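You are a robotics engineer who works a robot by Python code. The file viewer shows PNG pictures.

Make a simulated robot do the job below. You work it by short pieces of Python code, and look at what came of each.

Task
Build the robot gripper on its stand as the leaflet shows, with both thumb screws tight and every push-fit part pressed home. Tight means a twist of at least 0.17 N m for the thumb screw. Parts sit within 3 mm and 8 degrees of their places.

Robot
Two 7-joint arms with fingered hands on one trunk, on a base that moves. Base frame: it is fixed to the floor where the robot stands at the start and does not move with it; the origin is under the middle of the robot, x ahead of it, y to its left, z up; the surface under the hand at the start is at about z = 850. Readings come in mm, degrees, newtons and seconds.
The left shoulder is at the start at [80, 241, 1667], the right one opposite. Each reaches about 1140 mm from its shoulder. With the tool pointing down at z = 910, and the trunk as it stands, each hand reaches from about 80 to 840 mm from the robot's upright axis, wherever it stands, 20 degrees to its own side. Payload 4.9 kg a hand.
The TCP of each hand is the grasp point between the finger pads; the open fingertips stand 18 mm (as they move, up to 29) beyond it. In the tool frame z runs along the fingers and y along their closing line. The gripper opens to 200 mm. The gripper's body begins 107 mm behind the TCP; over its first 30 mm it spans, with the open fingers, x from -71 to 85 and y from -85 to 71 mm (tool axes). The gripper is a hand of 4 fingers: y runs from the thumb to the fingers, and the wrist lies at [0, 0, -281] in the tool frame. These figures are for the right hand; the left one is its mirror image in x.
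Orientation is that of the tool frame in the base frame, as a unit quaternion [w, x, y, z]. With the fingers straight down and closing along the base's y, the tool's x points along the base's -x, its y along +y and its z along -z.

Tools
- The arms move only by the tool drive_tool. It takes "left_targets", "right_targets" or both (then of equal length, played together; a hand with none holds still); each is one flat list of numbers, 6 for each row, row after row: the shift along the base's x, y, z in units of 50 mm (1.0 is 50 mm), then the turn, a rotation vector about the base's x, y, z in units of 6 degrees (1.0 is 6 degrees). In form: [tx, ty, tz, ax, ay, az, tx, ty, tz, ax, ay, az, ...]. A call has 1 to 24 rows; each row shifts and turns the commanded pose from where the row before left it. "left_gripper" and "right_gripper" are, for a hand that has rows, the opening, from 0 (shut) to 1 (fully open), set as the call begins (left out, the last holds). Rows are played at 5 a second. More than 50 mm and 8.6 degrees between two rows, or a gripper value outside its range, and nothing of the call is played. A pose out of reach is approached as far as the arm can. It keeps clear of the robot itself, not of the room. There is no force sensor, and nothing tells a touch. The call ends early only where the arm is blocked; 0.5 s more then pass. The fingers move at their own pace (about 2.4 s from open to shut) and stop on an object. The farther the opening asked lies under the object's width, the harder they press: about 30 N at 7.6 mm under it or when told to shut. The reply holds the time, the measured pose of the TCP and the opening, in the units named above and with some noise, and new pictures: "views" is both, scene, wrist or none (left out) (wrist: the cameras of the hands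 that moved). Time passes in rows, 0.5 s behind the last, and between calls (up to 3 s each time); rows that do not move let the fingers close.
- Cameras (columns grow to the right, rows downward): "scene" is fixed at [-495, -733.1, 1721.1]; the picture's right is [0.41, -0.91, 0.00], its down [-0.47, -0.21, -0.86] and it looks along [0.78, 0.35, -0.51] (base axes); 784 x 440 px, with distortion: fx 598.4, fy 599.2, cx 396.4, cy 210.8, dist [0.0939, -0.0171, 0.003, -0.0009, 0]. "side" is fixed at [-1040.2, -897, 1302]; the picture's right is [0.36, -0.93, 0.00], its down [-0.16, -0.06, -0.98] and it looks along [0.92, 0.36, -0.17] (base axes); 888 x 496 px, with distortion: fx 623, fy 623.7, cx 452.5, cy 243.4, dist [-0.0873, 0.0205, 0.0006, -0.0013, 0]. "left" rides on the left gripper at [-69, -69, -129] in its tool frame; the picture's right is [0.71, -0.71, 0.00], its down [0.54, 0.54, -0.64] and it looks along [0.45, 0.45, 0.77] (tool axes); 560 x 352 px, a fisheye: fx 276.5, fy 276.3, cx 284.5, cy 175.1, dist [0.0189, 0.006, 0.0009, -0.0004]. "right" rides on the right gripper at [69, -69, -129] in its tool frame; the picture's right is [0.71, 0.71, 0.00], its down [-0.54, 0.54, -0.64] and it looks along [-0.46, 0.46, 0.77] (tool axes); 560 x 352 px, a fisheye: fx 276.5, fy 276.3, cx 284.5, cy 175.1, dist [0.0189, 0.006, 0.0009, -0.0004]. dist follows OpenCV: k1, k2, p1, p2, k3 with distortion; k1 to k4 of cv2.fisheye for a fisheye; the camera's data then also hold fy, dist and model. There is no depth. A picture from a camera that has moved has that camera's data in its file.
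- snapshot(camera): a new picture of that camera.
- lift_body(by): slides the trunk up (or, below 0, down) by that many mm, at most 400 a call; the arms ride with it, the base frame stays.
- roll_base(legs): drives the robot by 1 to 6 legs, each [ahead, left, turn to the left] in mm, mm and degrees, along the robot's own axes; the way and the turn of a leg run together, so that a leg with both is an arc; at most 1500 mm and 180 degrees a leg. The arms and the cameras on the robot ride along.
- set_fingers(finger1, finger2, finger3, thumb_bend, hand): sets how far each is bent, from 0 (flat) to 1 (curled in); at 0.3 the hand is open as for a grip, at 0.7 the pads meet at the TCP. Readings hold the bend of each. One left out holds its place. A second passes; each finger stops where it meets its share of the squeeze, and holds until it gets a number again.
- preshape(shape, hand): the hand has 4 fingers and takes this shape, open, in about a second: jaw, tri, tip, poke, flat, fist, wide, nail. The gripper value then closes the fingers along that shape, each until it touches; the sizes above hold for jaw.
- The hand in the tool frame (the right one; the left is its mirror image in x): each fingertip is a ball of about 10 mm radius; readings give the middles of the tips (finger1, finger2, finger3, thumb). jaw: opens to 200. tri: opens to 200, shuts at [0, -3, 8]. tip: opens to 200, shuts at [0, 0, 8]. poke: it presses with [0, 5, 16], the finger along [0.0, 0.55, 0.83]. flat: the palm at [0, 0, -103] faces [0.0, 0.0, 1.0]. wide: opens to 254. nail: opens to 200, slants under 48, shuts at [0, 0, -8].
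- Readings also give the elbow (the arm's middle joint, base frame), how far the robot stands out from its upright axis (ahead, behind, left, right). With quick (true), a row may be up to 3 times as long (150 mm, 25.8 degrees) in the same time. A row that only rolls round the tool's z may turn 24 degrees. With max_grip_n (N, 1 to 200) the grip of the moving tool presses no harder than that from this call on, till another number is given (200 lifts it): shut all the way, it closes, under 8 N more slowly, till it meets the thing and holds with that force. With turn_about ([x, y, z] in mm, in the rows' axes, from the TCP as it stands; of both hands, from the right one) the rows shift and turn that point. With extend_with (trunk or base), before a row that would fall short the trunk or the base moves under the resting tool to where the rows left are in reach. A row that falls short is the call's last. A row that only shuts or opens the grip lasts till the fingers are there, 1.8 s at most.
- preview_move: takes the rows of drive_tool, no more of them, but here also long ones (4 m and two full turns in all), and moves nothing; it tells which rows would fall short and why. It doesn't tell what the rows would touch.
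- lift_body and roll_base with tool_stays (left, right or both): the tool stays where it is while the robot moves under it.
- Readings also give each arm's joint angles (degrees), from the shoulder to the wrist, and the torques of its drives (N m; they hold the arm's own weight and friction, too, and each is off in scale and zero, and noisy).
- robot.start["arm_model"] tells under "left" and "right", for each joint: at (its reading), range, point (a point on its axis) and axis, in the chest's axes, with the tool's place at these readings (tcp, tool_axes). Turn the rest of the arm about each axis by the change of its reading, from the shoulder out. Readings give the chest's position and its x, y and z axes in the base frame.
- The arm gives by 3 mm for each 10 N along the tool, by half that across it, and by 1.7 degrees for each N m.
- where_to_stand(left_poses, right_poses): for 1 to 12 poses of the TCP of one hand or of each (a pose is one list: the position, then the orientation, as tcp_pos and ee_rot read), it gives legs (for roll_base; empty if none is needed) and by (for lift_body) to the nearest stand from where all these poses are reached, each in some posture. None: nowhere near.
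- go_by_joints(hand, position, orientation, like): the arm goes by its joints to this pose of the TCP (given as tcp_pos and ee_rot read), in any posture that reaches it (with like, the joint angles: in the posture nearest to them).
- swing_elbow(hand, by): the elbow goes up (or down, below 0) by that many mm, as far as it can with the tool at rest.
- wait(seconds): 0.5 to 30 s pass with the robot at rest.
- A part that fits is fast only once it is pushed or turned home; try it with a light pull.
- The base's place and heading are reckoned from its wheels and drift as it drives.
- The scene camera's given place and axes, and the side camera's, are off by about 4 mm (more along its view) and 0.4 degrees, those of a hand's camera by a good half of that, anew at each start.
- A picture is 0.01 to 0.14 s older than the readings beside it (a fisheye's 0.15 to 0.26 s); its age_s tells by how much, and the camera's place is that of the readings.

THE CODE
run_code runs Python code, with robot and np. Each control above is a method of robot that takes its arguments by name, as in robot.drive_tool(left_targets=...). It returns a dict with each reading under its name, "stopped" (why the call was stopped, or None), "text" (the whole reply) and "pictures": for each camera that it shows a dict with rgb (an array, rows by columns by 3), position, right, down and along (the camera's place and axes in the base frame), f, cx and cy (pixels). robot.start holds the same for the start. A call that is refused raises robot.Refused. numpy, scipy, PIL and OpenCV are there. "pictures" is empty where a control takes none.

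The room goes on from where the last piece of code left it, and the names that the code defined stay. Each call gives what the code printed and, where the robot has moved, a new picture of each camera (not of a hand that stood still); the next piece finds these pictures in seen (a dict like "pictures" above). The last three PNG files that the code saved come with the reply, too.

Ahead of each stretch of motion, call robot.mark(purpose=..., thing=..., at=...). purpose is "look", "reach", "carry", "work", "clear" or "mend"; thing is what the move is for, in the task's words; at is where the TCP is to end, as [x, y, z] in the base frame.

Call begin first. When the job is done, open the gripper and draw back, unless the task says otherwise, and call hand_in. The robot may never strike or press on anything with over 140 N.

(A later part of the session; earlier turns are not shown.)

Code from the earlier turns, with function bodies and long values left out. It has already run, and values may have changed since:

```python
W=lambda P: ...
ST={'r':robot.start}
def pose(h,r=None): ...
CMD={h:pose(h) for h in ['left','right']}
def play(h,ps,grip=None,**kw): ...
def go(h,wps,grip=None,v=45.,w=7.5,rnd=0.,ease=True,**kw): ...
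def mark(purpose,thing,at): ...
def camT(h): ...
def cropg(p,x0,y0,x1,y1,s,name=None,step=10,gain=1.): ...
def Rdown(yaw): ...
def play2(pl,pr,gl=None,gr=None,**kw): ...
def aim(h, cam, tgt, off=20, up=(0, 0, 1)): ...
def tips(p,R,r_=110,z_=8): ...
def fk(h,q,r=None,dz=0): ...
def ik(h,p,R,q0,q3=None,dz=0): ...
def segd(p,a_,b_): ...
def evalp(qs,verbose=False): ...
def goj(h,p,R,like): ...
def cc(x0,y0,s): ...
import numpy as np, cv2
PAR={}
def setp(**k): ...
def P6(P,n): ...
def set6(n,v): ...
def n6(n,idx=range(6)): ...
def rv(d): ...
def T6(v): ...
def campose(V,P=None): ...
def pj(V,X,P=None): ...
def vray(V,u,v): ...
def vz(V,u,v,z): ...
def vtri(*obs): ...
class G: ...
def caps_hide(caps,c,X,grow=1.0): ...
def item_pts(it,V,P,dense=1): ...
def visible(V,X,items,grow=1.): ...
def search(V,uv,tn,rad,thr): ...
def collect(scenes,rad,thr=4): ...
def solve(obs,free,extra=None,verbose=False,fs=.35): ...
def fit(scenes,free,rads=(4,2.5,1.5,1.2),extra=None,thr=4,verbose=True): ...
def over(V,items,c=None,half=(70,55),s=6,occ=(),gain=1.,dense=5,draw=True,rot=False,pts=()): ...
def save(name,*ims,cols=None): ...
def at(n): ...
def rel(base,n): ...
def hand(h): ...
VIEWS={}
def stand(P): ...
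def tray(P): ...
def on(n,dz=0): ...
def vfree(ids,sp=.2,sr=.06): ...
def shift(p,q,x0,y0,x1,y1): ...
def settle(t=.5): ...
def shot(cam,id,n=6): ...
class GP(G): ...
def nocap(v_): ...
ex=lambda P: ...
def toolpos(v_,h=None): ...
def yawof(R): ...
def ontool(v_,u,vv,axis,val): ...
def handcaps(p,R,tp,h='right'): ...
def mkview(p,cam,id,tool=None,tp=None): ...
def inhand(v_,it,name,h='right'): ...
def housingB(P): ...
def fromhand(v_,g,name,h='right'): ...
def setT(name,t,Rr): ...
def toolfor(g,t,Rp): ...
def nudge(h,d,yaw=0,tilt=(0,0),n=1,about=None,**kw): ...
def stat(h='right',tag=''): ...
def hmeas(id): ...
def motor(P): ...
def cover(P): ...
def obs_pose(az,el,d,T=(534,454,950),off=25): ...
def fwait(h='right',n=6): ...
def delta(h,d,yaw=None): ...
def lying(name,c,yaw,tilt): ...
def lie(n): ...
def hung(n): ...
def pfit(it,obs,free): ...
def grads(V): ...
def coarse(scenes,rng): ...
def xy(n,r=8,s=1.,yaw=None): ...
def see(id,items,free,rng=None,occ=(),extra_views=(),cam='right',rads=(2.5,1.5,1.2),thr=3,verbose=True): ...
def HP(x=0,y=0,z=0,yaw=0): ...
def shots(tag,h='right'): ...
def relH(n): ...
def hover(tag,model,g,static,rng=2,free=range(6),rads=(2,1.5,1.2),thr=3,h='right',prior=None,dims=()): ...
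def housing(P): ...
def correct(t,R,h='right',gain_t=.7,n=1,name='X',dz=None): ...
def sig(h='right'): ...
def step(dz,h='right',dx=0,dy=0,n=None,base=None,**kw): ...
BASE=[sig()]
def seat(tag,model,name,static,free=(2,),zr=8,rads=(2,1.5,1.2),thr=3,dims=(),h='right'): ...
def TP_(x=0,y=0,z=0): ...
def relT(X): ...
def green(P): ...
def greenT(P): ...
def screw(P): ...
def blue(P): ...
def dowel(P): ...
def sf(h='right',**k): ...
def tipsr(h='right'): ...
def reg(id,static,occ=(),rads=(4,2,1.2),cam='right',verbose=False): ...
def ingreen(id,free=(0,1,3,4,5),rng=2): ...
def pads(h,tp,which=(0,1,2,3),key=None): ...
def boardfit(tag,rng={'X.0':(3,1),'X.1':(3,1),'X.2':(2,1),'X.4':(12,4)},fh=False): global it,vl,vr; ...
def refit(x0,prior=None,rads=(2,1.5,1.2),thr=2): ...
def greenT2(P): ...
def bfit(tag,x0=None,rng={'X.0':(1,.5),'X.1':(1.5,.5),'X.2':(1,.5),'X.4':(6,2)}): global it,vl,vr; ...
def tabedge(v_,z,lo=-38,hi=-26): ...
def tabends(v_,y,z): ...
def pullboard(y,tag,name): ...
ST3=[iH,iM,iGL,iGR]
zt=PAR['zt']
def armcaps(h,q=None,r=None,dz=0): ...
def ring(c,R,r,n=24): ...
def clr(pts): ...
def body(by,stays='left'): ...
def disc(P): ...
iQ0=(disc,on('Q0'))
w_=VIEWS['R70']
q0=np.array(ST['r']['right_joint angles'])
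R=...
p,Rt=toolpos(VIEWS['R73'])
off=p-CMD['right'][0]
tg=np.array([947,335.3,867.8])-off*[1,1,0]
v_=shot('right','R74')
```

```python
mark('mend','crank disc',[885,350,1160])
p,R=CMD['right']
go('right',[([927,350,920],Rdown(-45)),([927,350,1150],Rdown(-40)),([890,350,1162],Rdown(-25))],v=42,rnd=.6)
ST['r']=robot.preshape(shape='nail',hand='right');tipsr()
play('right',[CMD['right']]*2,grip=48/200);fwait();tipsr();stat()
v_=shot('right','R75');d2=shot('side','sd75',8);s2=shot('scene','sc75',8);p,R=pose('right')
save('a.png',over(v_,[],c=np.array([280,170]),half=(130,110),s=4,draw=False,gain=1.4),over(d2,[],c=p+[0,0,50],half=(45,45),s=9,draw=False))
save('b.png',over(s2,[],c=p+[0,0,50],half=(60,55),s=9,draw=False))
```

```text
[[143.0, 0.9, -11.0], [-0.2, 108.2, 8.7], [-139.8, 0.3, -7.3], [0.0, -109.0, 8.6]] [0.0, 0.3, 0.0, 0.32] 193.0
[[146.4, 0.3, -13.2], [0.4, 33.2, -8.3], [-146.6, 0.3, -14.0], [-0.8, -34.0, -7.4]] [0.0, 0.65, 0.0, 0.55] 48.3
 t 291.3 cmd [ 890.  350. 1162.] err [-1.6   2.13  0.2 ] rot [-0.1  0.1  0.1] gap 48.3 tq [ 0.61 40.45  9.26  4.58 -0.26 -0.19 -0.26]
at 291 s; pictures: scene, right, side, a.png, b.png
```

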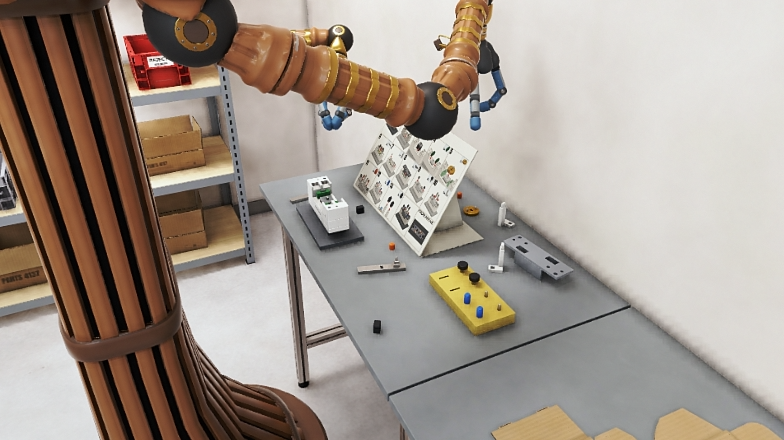

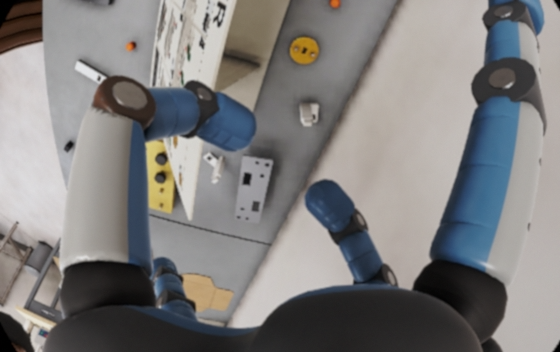

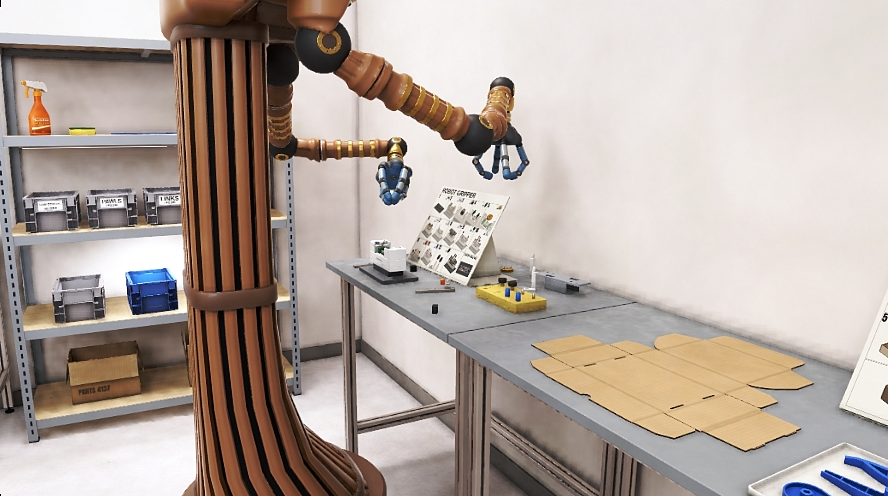

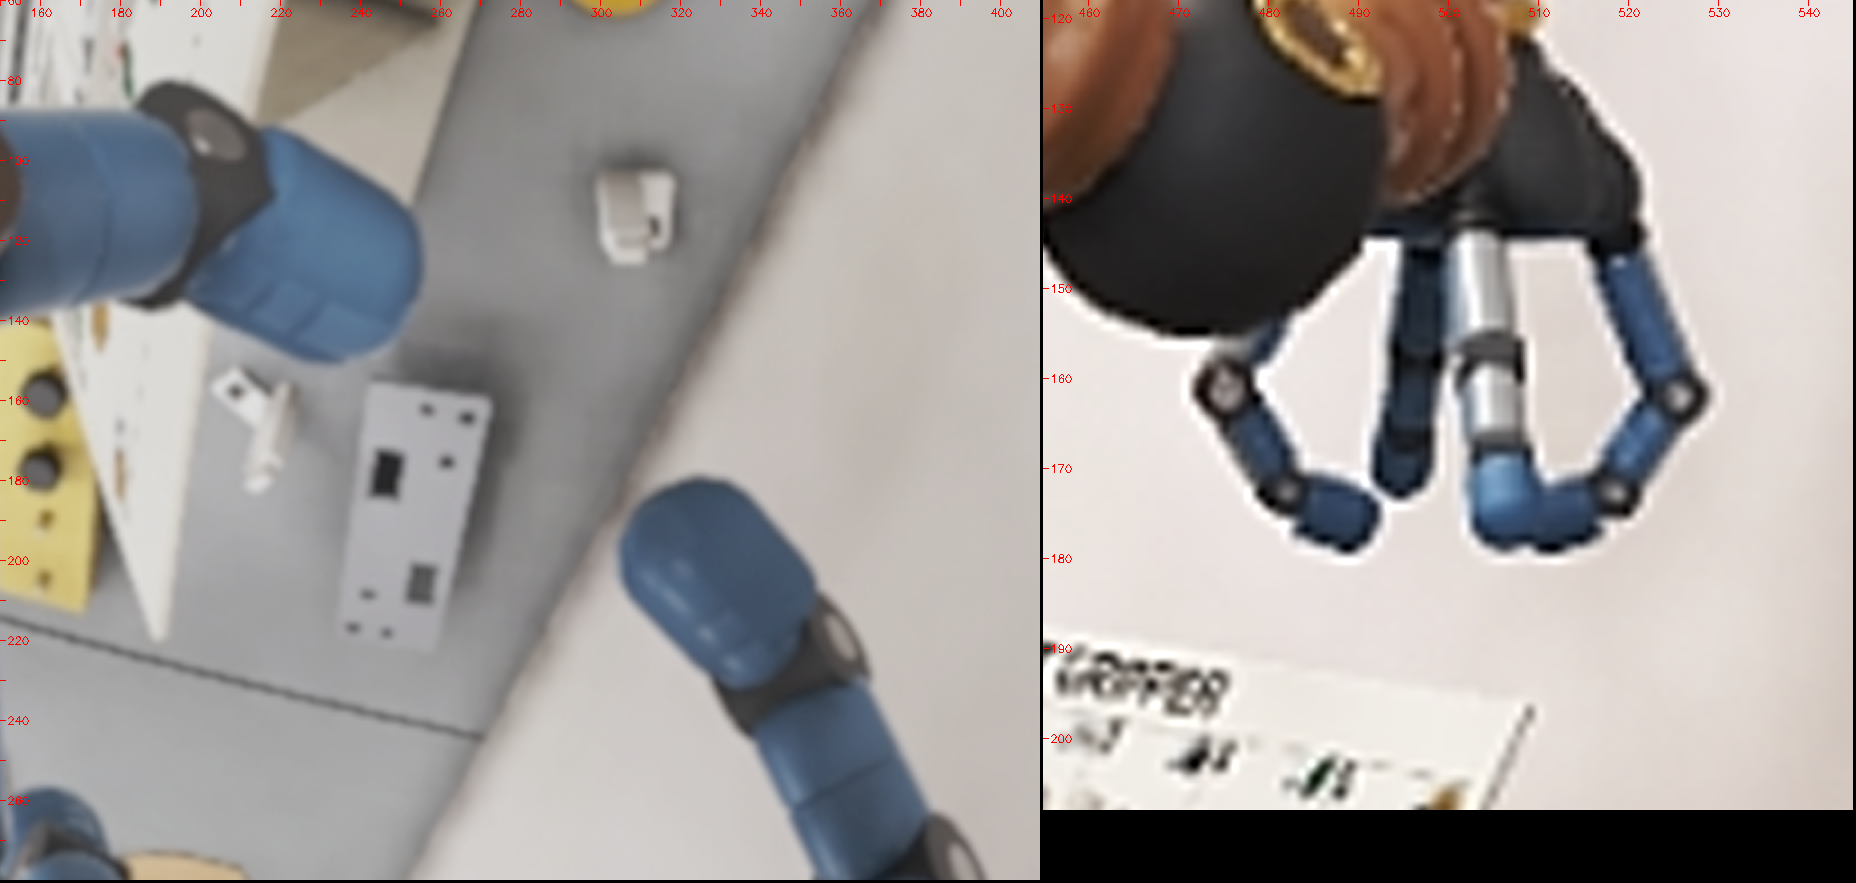

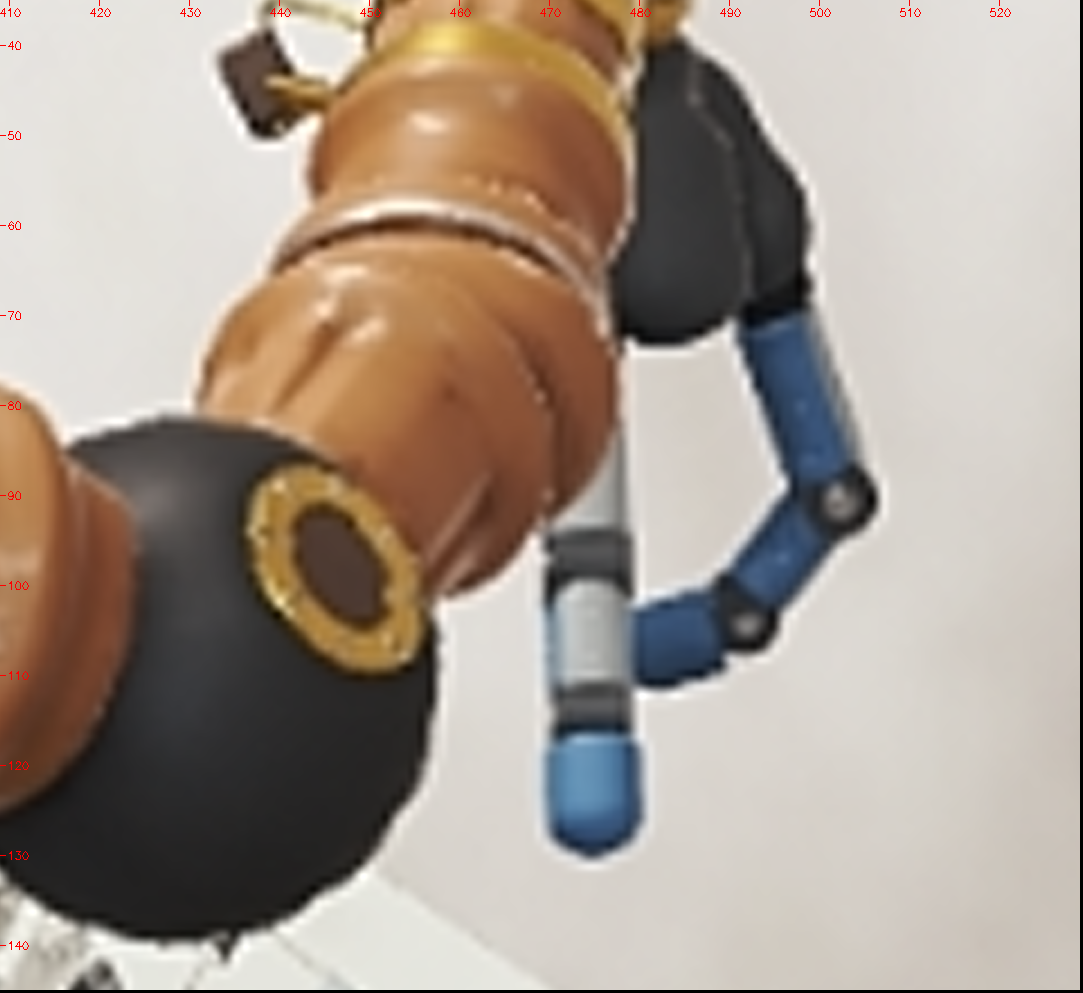

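```python
q0=np.array(ST['r']['right_joint angles']);print(q0,ST['r']['chest position'],W(ST['r']['right_elbow']))
for dz in(0,15,25,30):
    for q3 in(-42,-65,-90):
        q,e=ik('right',np.array([923,350.5,852]),Rdown(0),np.array([-10,52,-42,35,33,-80,35.]),q3,dz);p,R,pts=fk('right',q,dz=dz)
        print(dz,q3,q.round(),'err %.1f'%e,'elbow',pts[3].round(),'clear %.0f'%clr(pts))
w_=VIEWS['R75']
print('leaflet top',vtri((w_,190,219.5),(VIEWS['R69'],192.5,209),(VIEWS['sd75'],509.3,196.3)))
for uv in[(227,30),(215,90),(203,150)]: print(vz(w_,*uv,1118))
```

```text
[   2.8   60.   -49.9   75.4   46.7 -114.3   76.1] [303.7, 139.6, 1501.0] [ 614.79   66.03 1302.5 ]
0 -42 [-11.  52. -42.  33.  33. -78.  32.] err 0.0 elbow [ 575.  158. 1251.] clear 2
0 -65 [ -7.  57. -65.  33.  52. -74.  37.] err 0.0 elbow [ 591.  143. 1270.] clear 7
0 -90 [ -5.  63. -90.  33.  75. -68.  40.] err 0.0 elbow [ 609.  137. 1300.] clear 15
15 -42 [-13.  53. -42.  27.  34. -75.  31.] err 0.0 elbow [ 577.  171. 1273.] clear 6
15 -65 [ -9.  57. -65.  27.  54. -71.  35.] err 0.0 elbow [ 590.  159. 1289.] clear 10
15 -90 [ -8.  63. -90.  27.  77. -66.  38.] err 0.0 elbow [ 603.  155. 1311.] clear 16
25 -42 [-15.  55. -42.  22.  35. -72.  30.] err 0.0 elbow [ 579.  183. 1292.] clear 10
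25 -65 [-12.  58. -65.  22.  55. -69.  33.] err 0.0 elbow [ 588.  175. 1303.] clear 13
25 -90 [-10.  62. -90.  22.  79. -64.  35.] err 0.0 elbow [ 597.  173. 1318.] clear 17
30 -42 [-16.  56. -42.  19.  36. -70.  28.] err 0.0 elbow [ 580.  192. 1304.] clear 13
30 -65 [-13.  58. -65.  19.  57. -67.  31.] err 0.0 elbow [ 586.  187. 1312.] clear 15
30 -90 [-12.  62. -90.  19.  81. -64.  33.] err 0.0 elbow [ 593.  186. 1322.] clear 17
leaflet top (array([ 838.49,  219.15, 1116.94]), [1.0, 0.8, 0.1])
[ 834.69  403.9  1118.  ]
[ 837.4   361.95 1118.  ]
[ 838.75  310.01 1118.  ]
at 291 s; pictures: none, as the robot has not moved
```

```python
mark('reach','crank disc',[923,350.5,853])
r=body(25)
go('right',[([933,349,1170],Rdown(-28)),([933,349,985],Rdown(-28)),([928,349,920],Rdown(-15)),([923.5,348.5,885],Rdown(0))],v=35,rnd=.4);settle()
print(ST['r']['right_joint angles'],W(ST['r']['right_elbow']),ST['r']['chest position']);tipsr();stat()
v_=shot('right','R76');coarse([(v_,[iQ0])],xy('Q0',4,1));fit([(v_,[iQ0])],n6('Q0',(0,1,3)),rads=(2,1.5,1.2),thr=3)
p,Rt=toolpos(v_);print(p,p-CMD['right'][0]);save('a.png',over(v_,[iQ0],half=(70,60),s=6,gain=1.4))
q0=np.array(ST['r']['right_joint angles'])
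for q3 in(q0[2],-65,-90):
    q,e=ik('right',np.array([923,350.5,852]),Rdown(0),q0,q3,0);p,R,pts=fk('right',q);print(q3,q.round(),'err %.1f'%e,'elbow',pts[3].round(),'clear %.0f'%clr(pts))
```

```text
None [303.4, 138.3, 1525.3] {'left': array([-0.4,  0.7, -1.3]), 'right': array([ 0.2, -0.1, 24.2])}
[-6.5, 54.2, -57.2, 36.8, 44.2, -78.1, 36.9] [ 583.8   132.05 1284.9 ] [303.9, 138.8, 1527.0]
[[146.4, 0.3, -13.2], [0.4, 33.2, -8.3], [-145.2, -0.1, -14.4], [-0.8, -34.0, -7.4]] [0.0, 0.65, 0.0, 0.55] 48.3
 t 296.0 cmd [923.5 348.5 885. ] err [-0.19  1.86  0.8 ] rot [-0.3  0.2  0.1] gap 48.3 tq [ 0.66 41.68  6.68  4.58 -0.27 -0.24 -0.26]
Q0.0=923.05(0.06) Q0.1=352.42(0.06) Q0.3=0.06(0.36)
R76:82/0.19
[924.52 351.29 884.33] [ 1.02  2.79 -0.67]
-57.2 [-13.  57. -57.  22.  48. -70.  32.] err 0.0 elbow [ 585.  177. 1300.] clear 12
-65 [-12.  58. -65.  22.  55. -69.  33.] err 0.0 elbow [ 588.  175. 1304.] clear 13
-90 [-11.  62. -90.  22.  79. -64.  35.] err 0.0 elbow [ 598.  173. 1319.] clear 17
at 296 s; pictures: scene, right, side, a.png
```

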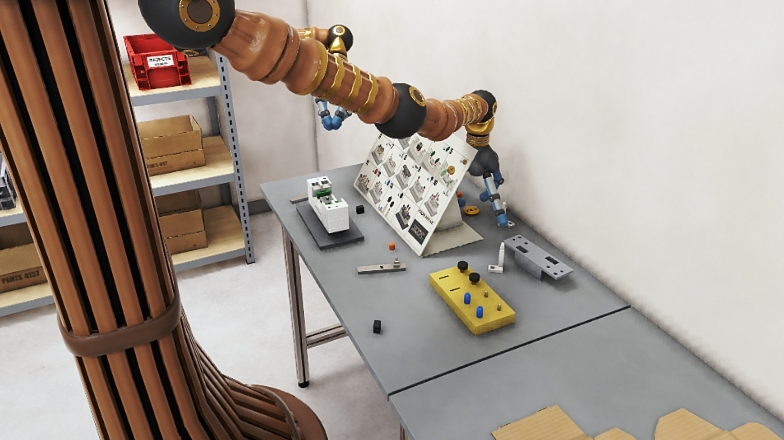

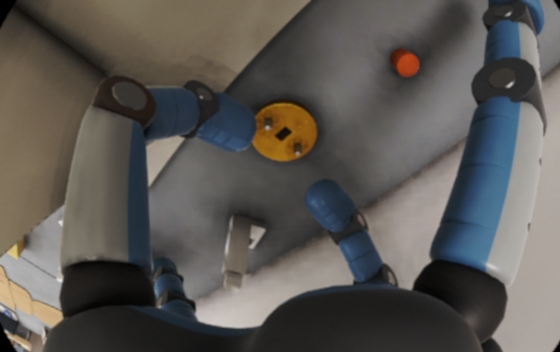

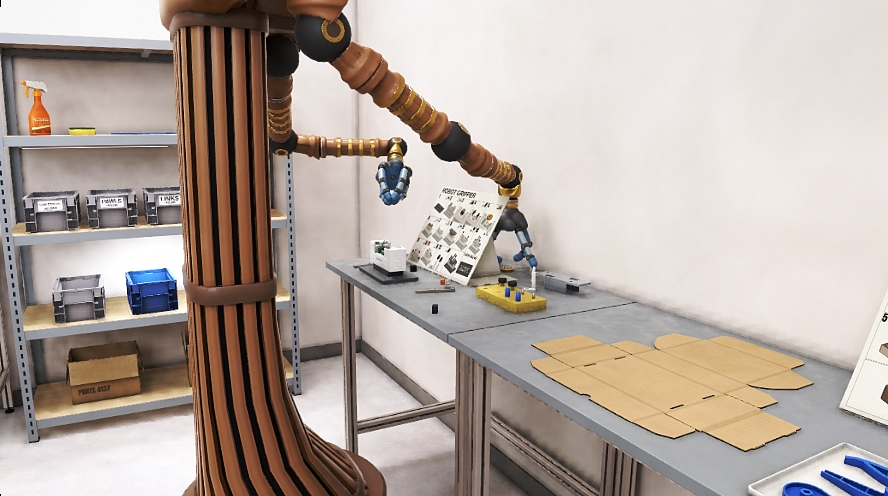

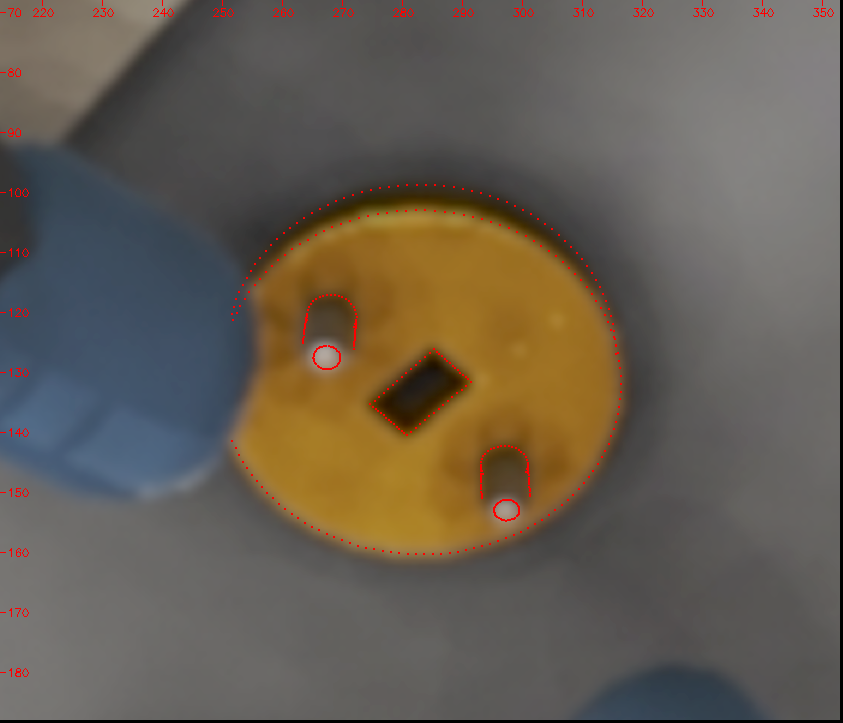

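```python
p,R=CMD['right']
go('right',[(p+[-1.1,1.1,-22],R)],v=9,ease=False);settle();BASE[0]=sig()
v_=shot('right','R77');fit([(v_,[iQ0])],vfree(['R77'],1.5,.1),rads=(3,1.5,1.2),thr=3,verbose=False);p,Rt=toolpos(v_);print('tool',p,yawof(Rt),P6(PAR,'Q0'));tipsr()
tp=np.array(ST['r']['right_fingertips']);print('pinch centre - disc',(p+Rt@(tp[1]+tp[3])/2)[:2]-P6(PAR,'Q0')[:2])
save('a.png',over(v_,[iQ0],half=(70,60),s=8,gain=1.4,pts=[p+Rt@tp[1],p+Rt@tp[3]]))
```

```text
tool [923.32 352.04 859.94] 0.06983101312007857 [923.05 352.42   0.     0.06   0.     0.  ]
[[146.4, 0.3, -13.2], [0.4, 33.2, -8.3], [-145.2, -0.1, -14.4], [-0.8, -34.0, -7.4]] [0.0, 0.65, 0.0, 0.55] 48.3
pinch centre - disc [-0.08 -0.58]
at 298 s; pictures: scene, right, side, a.png
```

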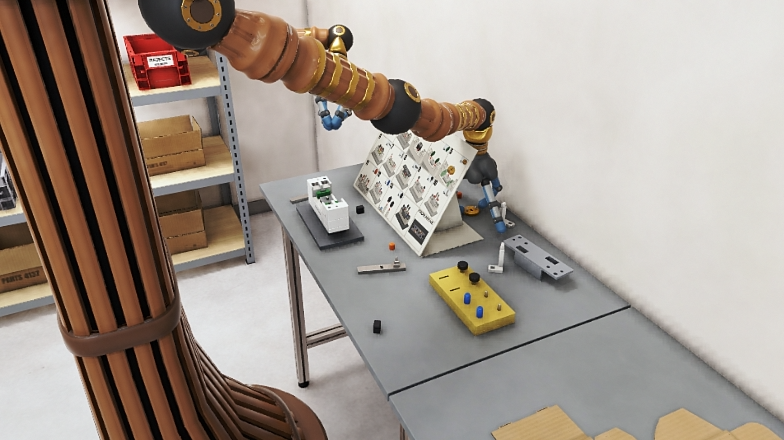

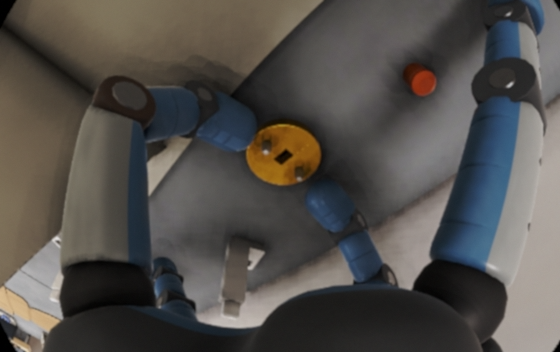

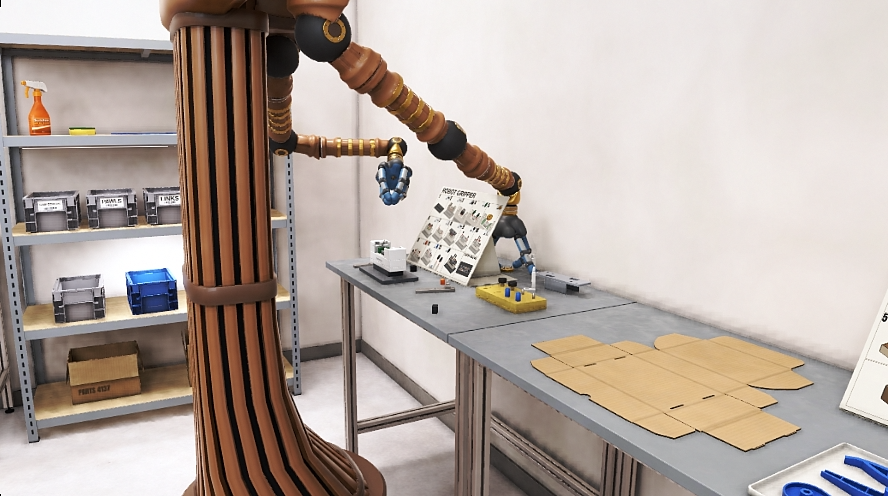

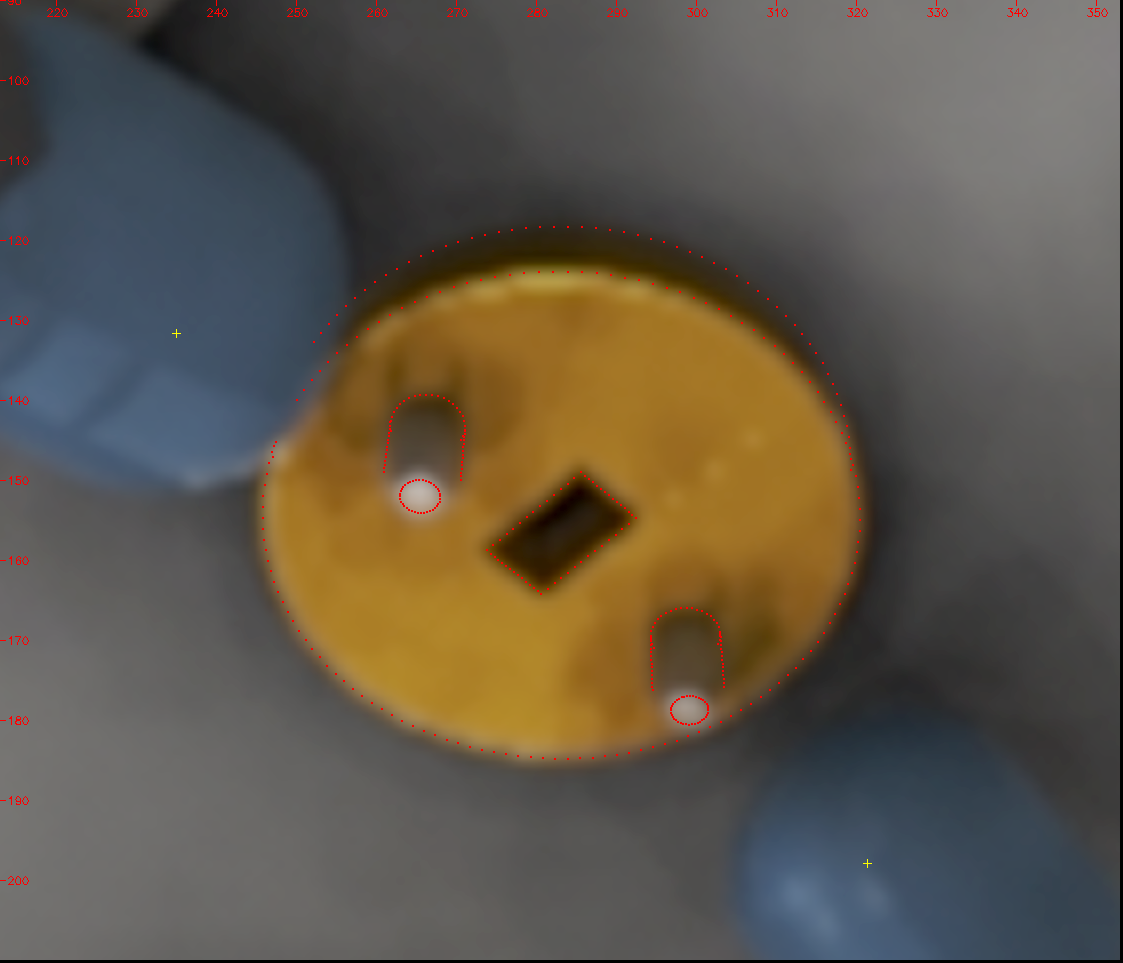

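```python
step(-5,dy=.5,n=2)
for i in range(4):
    y_,F=step(-2.5,n=1)
    if y_>2.2: break
settle();tipsr();stat()
v_=shot('right','R78');fit([(v_,[iQ0])],vfree(['R78'],1.5,.1),rads=(3,1.5,1.2),thr=3,verbose=False);p,Rt=toolpos(v_);print('tool',p,yawof(Rt),P6(PAR,'Q0'))
d2=shot('side','sd78',6)
save('a.png',over(v_,[iQ0],half=(70,60),s=6,gain=1.4),over(d2,[],c=np.array([500,225]),half=(60,60),s=6,draw=False))
```

```text
cmdz 858.0 z 858.0 yield 0.5 F 1.3 gap 48.3 xyerr [0.18 2.52] tips [ 0.4 33.2 -8.3] [ -0.8 -34.   -7.4]
cmdz 855.5 z 853.9 yield -1.1 F 0.8 gap 48.3 xyerr [0.51 1.36] tips [ 0.4 33.2 -8.3] [ -0.8 -34.   -7.4]
cmdz 853.0 z 852.8 yield 0.3 F 0.1 gap 48.3 xyerr [-1.13  1.29] tips [ 0.4 33.2 -8.3] [ -0.8 -34.   -7.4]
cmdz 850.5 z 851.0 yield 1.0 F 3.4 gap 48.2 xyerr [-0.38  2.57] tips [ 0.4 33.2 -8.3] [ -0.8 -34.   -7.4]
cmdz 848.0 z 850.7 yield 3.2 F 4.5 gap 48.2 xyerr [-0.59  2.66] tips [ 0.7 32.4 -8.9] [  0.4 -32.8  -7.9]
[[146.4, 0.3, -13.2], [0.7, 32.4, -8.9], [-145.2, -0.1, -14.4], [0.4, -32.8, -7.9]] [0.0, 0.66, 0.0, 0.55] 48.2
 t 302.2 cmd [922.4 350.1 848. ] err [-0.59  2.66  2.9 ] rot [-0.1  0.2  0.1] gap 48.2 tq [ 1.2  38.    5.04  3.13 -0.49  0.39 -0.2 ]
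tool [924.2  352.79 848.74] 0.11323615047208144 [923.05 352.42   0.     0.06   0.     0.  ]
at 302 s; pictures: scene, right, side, a.png
```

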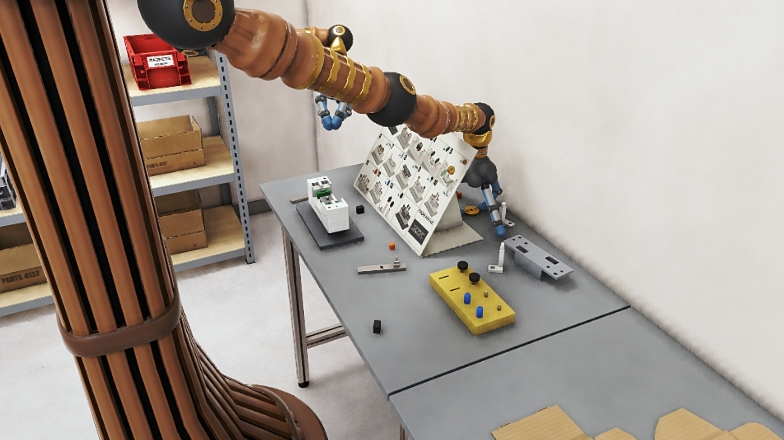

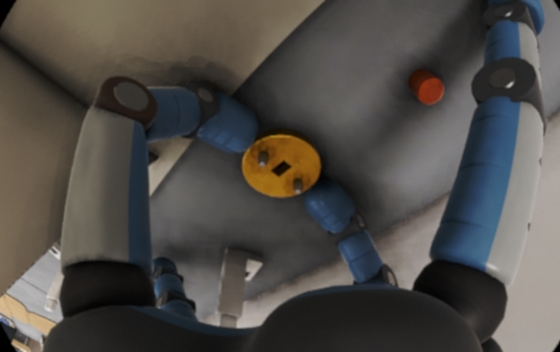

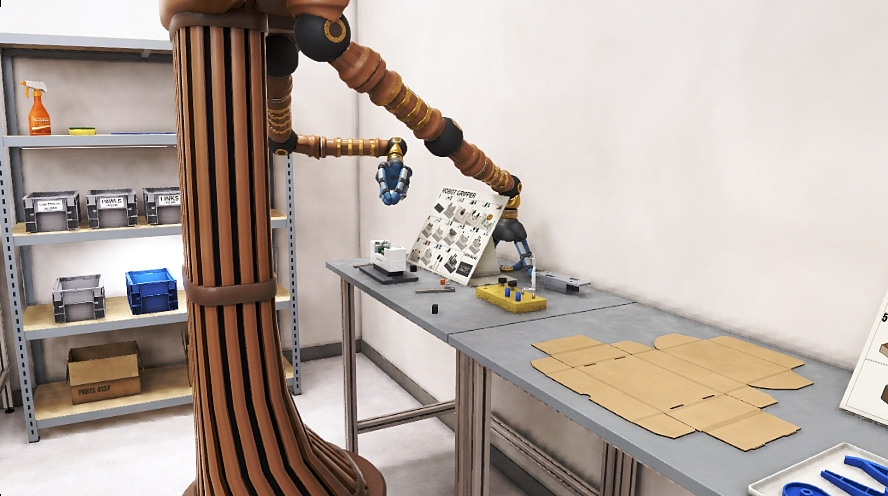

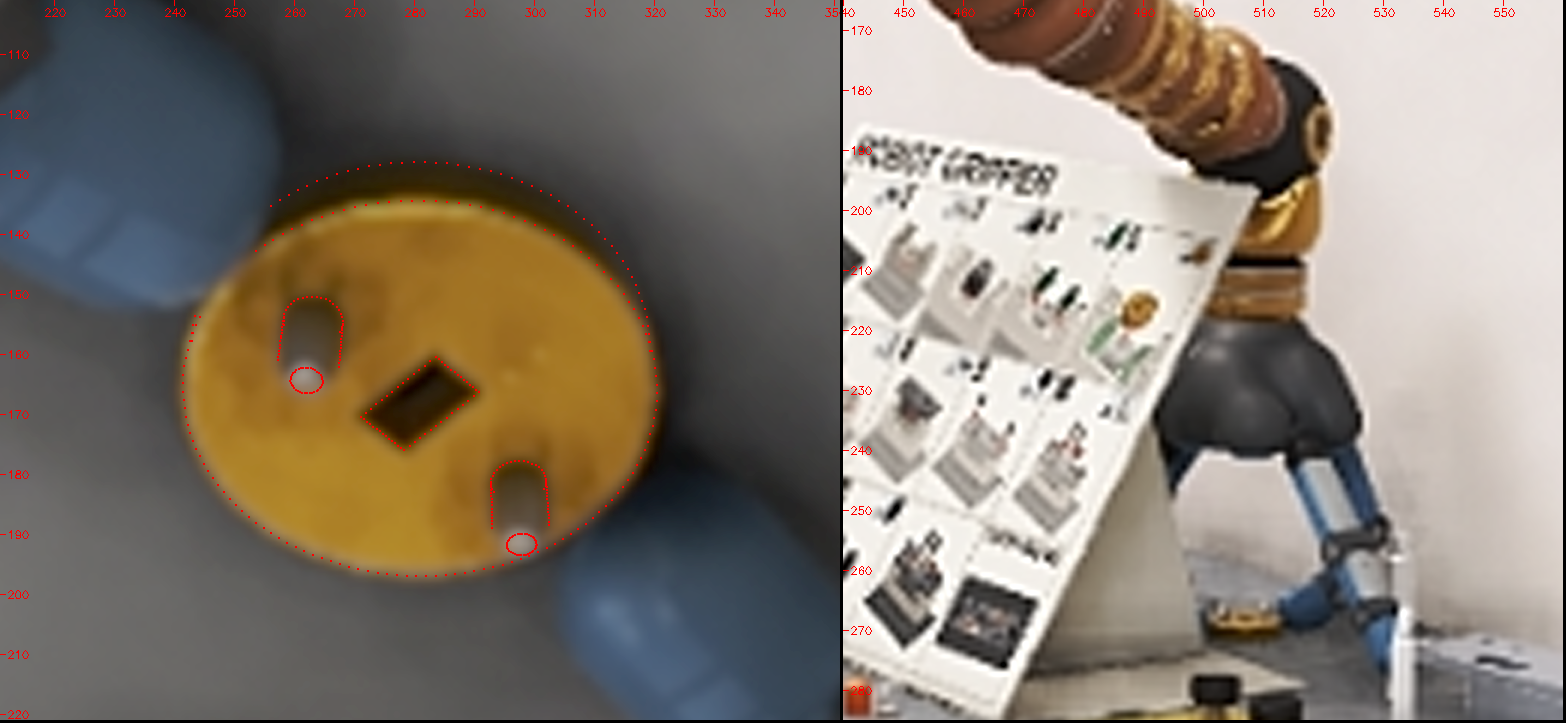

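```python
p,R=CMD['right']
play('right',[(p,R)],grip=0,max_grip_n=5);fwait();tipsr()
mark('carry','crank disc',HP(0,0,52)[0])
play('right',[(p+[0,0,6],R),(p+[0,0,14],R),(p+[0,0,22],R)]);settle();tipsr();stat()
v_=shot('right','R79');set6('gQ',[0,0,2,0,0,0]);fromhand(v_,'gQ','X');iXq=(disc,at('X'))
coarse([(v_,[iXq])],{**xy('X',4,1),'X.2':(4,2)});fit([(v_,[iXq])],n6('X'),rads=(2,1.5,1.2),thr=3);inhand(v_,iXq,'gQ')
d2=shot('side','sd79',6)
save('a.png',over(v_,[iXq],half=(70,60),s=6),over(d2,[iXq],c=np.array([508,260]),half=(30,30),s=12,draw=False))
```

```text
[[138.1, 0.5, -7.3], [-0.5, 29.8, -7.8], [-137.8, 0.1, -6.4], [-0.1, -28.8, -8.2]] [0.07, 0.68, 0.06, 0.57] 40.5
[[120.9, -0.5, 4.3], [-0.1, 28.9, -7.8], [-120.7, 0.5, 3.9], [-0.7, -27.4, -7.7]] [0.23, 0.68, 0.22, 0.58] 36.6
 t 306.6 cmd [922.4 350.1 870. ] err [-0.51  1.94 -0.7 ] rot [-0.1  0.3  0.1] gap 36.6 tq [ 0.55 42.45  6.45  4.54 -0.28 -0.11 -0.26]
X.0=921.60(0.31) X.1=349.80(0.28) X.2=864.70(0.47) X.3=-0.50(0.43) X.4=-0.12(0.39) X.5=0.47(0.48)
R79:70/0.15
gQ [-0.32 -1.79 -4.01 -0.67 -0.14  0.08]
at 307 s; pictures: scene, right, side, a.png
```

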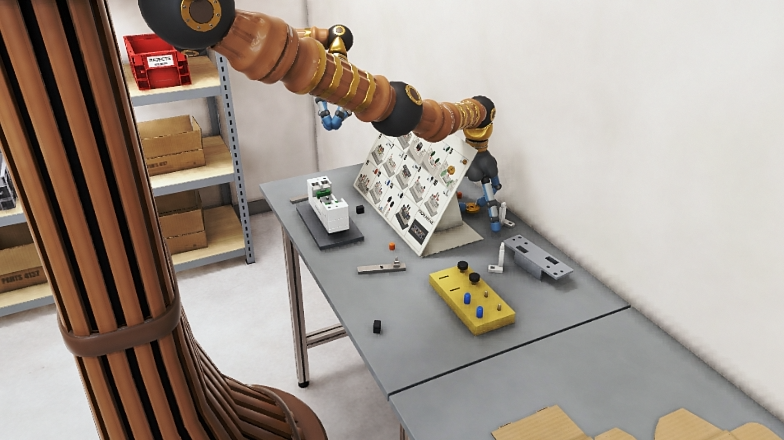

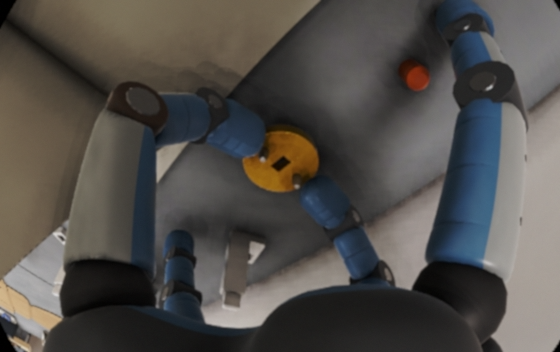

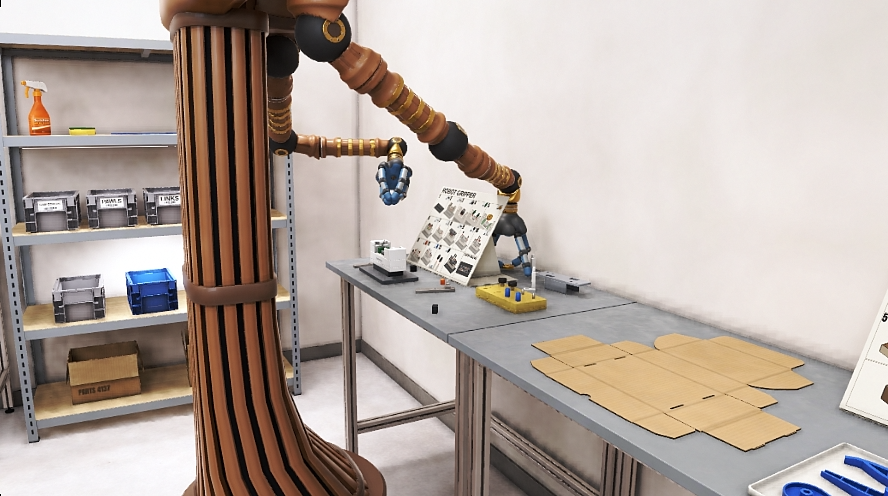

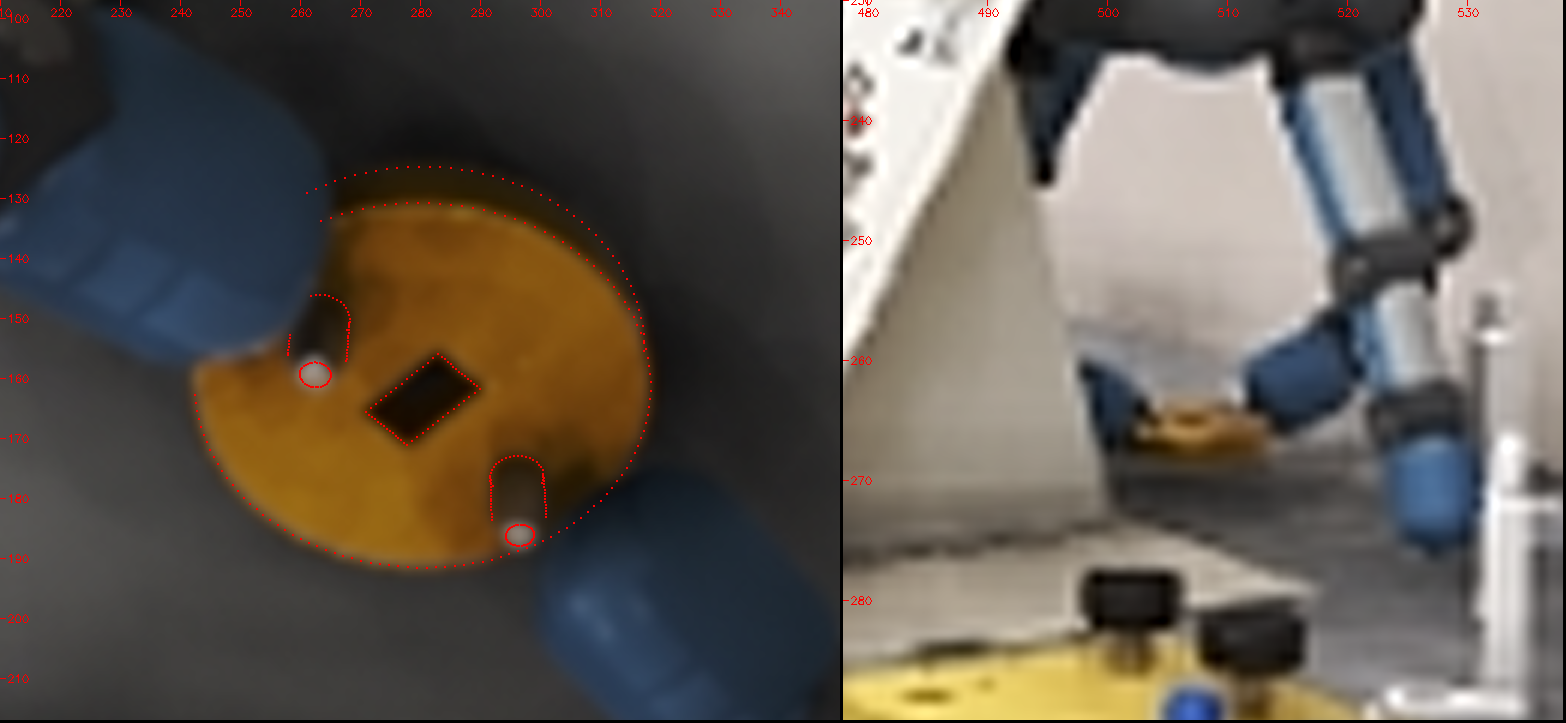

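```python
settle(2.);tipsr()
v_=shot('right','R80');fromhand(v_,'gQ','X')
coarse([(v_,[iXq])],{**xy('X',3,1),'X.2':(14,1)});fit([(v_,[iXq])],n6('X'),rads=(2,1.5,1.2),thr=3);inhand(v_,iXq,'gQ')
d2=shot('side','sd80',6)
save('a.png',over(v_,[iXq],half=(70,60),s=6),over(d2,[iXq],c=np.array([508,260]),half=(30,30),s=12,draw=False))
```

```text
[[120.9, -0.5, 4.3], [-0.1, 28.9, -7.8], [-120.7, 0.5, 3.9], [-0.7, -27.4, -7.7]] [0.23, 0.68, 0.22, 0.58] 36.6
X.0=921.64(0.31) X.1=349.91(0.28) X.2=864.56(0.48) X.3=-0.56(0.43) X.4=-0.20(0.39) X.5=0.47(0.48)
R80:71/0.16
gQ [-0.29 -1.83 -4.04 -0.74 -0.22  0.07]
at 309 s; pictures: scene, side, a.png
```

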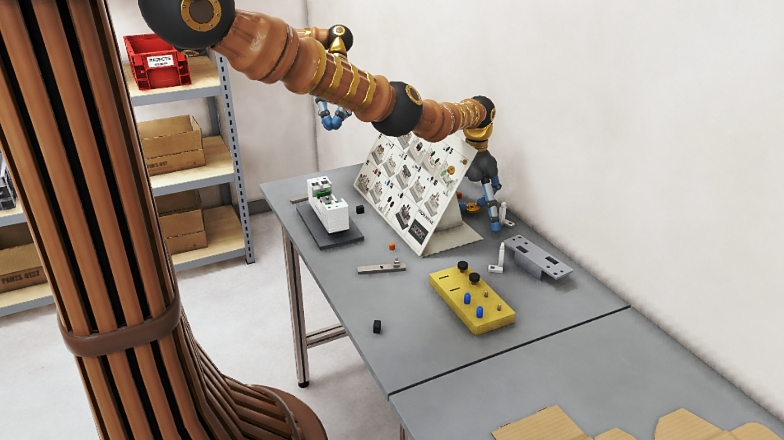

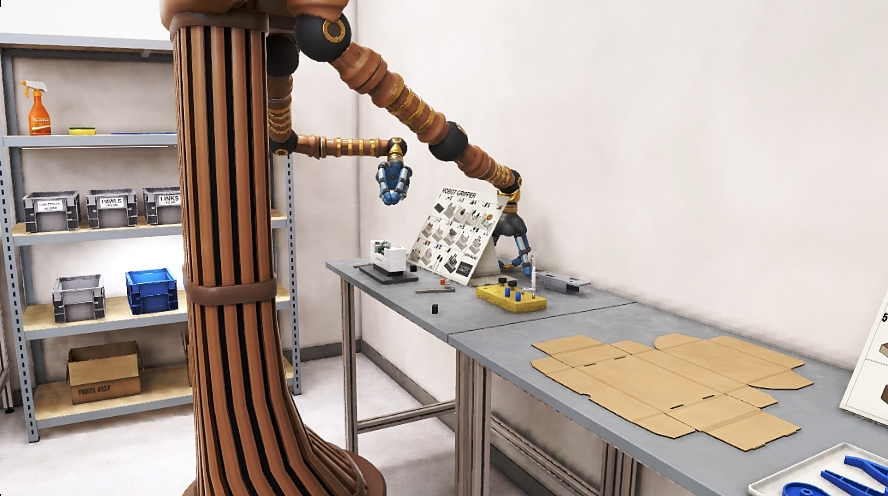

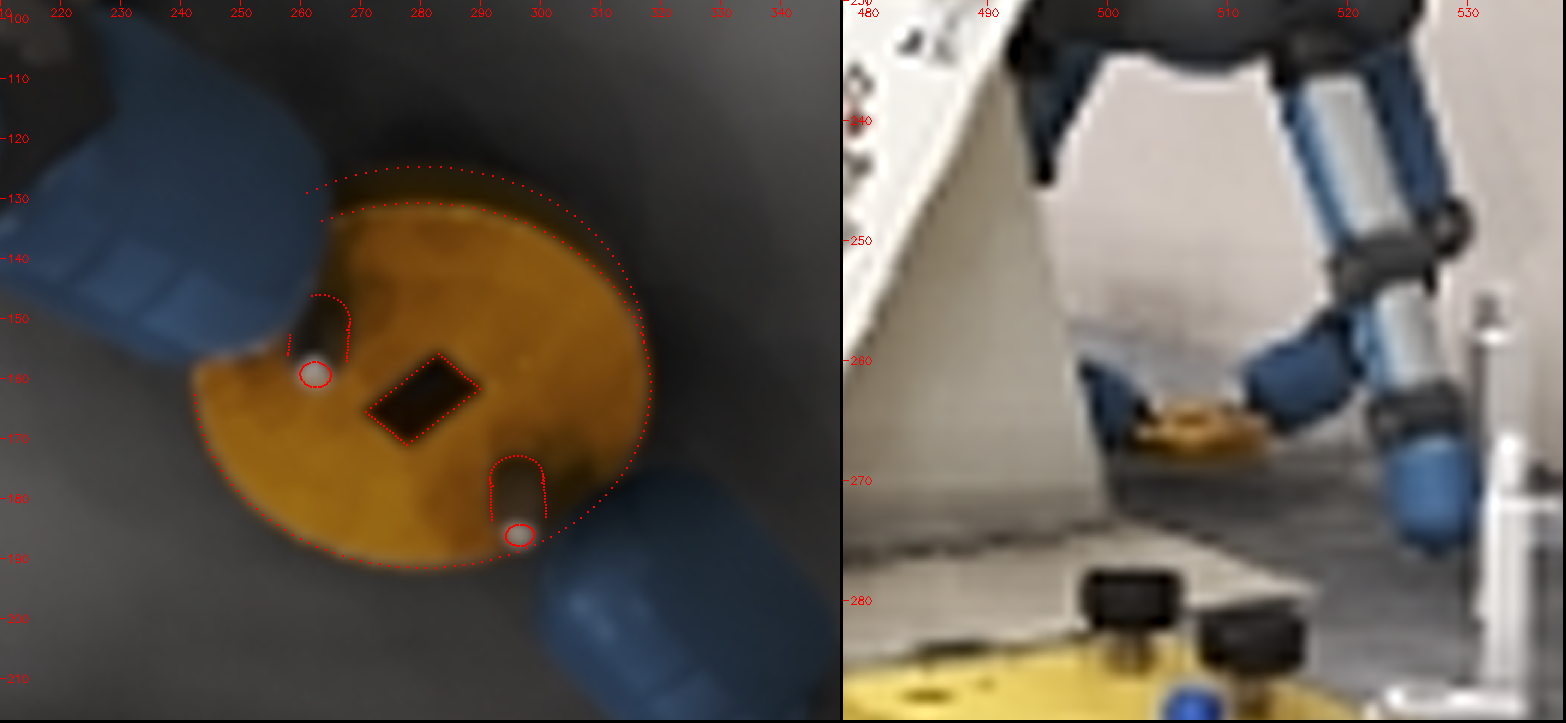

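```python
go('right',[([926,350,915],Rdown(-8)),([933,349,985],Rdown(-28)),([933,349,1010],Rdown(-28))],v=28,w=6,rnd=.5)
r=body(140);tipsr()
t,Rp=HP(0,0,62);pT,RT=toolfor('gQ',t,Rp);RT=Rdown(yawof(RT));print(pT,yawof(RT))
go('right',[([925,350,1165],Rdown(-27)),([790,355,1168],Rdown(-18)),([640,385,1085],Rdown(-6)),(pT+[5,-15,55],RT),(pT,RT)],v=36,w=6,rnd=.9);settle();tipsr();stat()
vr,vl,it=hover('81',disc,'gQ',ST3,rng=2,prior={4:1,5:1})
save('a.png',over(vr,[it]+ST3,half=(60,45),s=7,gain=1.3),over(vl,[it]+ST3,half=(60,45),s=7,rot=True),over(vr,[it]+ST3,half=(60,45),s=7,draw=False,gain=1.3),over(vl,[it]+ST3,half=(60,45),s=7,rot=True,draw=False),cols=2)
```

```text
None [303.3, 138.4, 1666.3] {'left': array([-0.7,  0.3,  0.6]), 'right': array([ -0.8,  -0.1, 139.2])}
[[120.9, -0.5, 4.3], [-0.1, 28.9, -7.8], [-120.7, 0.5, 3.9], [-0.7, -27.4, -7.7]] [0.23, 0.68, 0.22, 0.58] 36.4
[534.36 455.97 950.12] 0.08019970780440966
[[120.9, -0.5, 4.3], [0.1, 28.2, -8.1], [-120.7, 0.5, 3.9], [-0.7, -27.4, -7.7]] [0.23, 0.68, 0.22, 0.58] 36.3
 t 318.5 cmd [534.36 455.97 950.12] err [-1.01  3.18  2.38] rot [ 0.   0.1 -0. ] gap 36.3 tq [ 0.42 16.08  6.82  7.12 -0.21 -0.15 -0.25]
v_R81.0=-0.22(0.29) v_R81.1=-0.71(0.26) v_R81.2=-0.96(0.22) v_R81.3=-0.11(0.09) v_R81.4=-0.04(0.09) v_R81.5=0.50(0.06) v_L81.0=0.93(0.68) v_L81.1=0.62(0.59) v_L81.2=-0.12(0.65) v_L81.3=0.05(0.08) v_L81.4=0.04(0.13) v_L81.5=0.31(0.09) X.0=533.80(0.12) X.1=456.33(0.13) X.2=944.92(0.14) X.3=0.28(0.43) X.4=-1.04(0.34) X.5=-0.22(0.38)
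R81:144/0.26 R81:10/0.73 R81:29/0.20 R81:13/0.40 R81:69/0.26 L81:95/0.22 L81:18/0.28 L81:4/0.08 L81:5/0.16 L81:75/0.33
gQ [-0.02 -2.32 -5.41 -0.26 -1.03 -0.41]
rel to housing [-0.3   2.17 60.85  0.93 -1.04 -0.24]
at 319 s; pictures: scene, right, side, a.png
```

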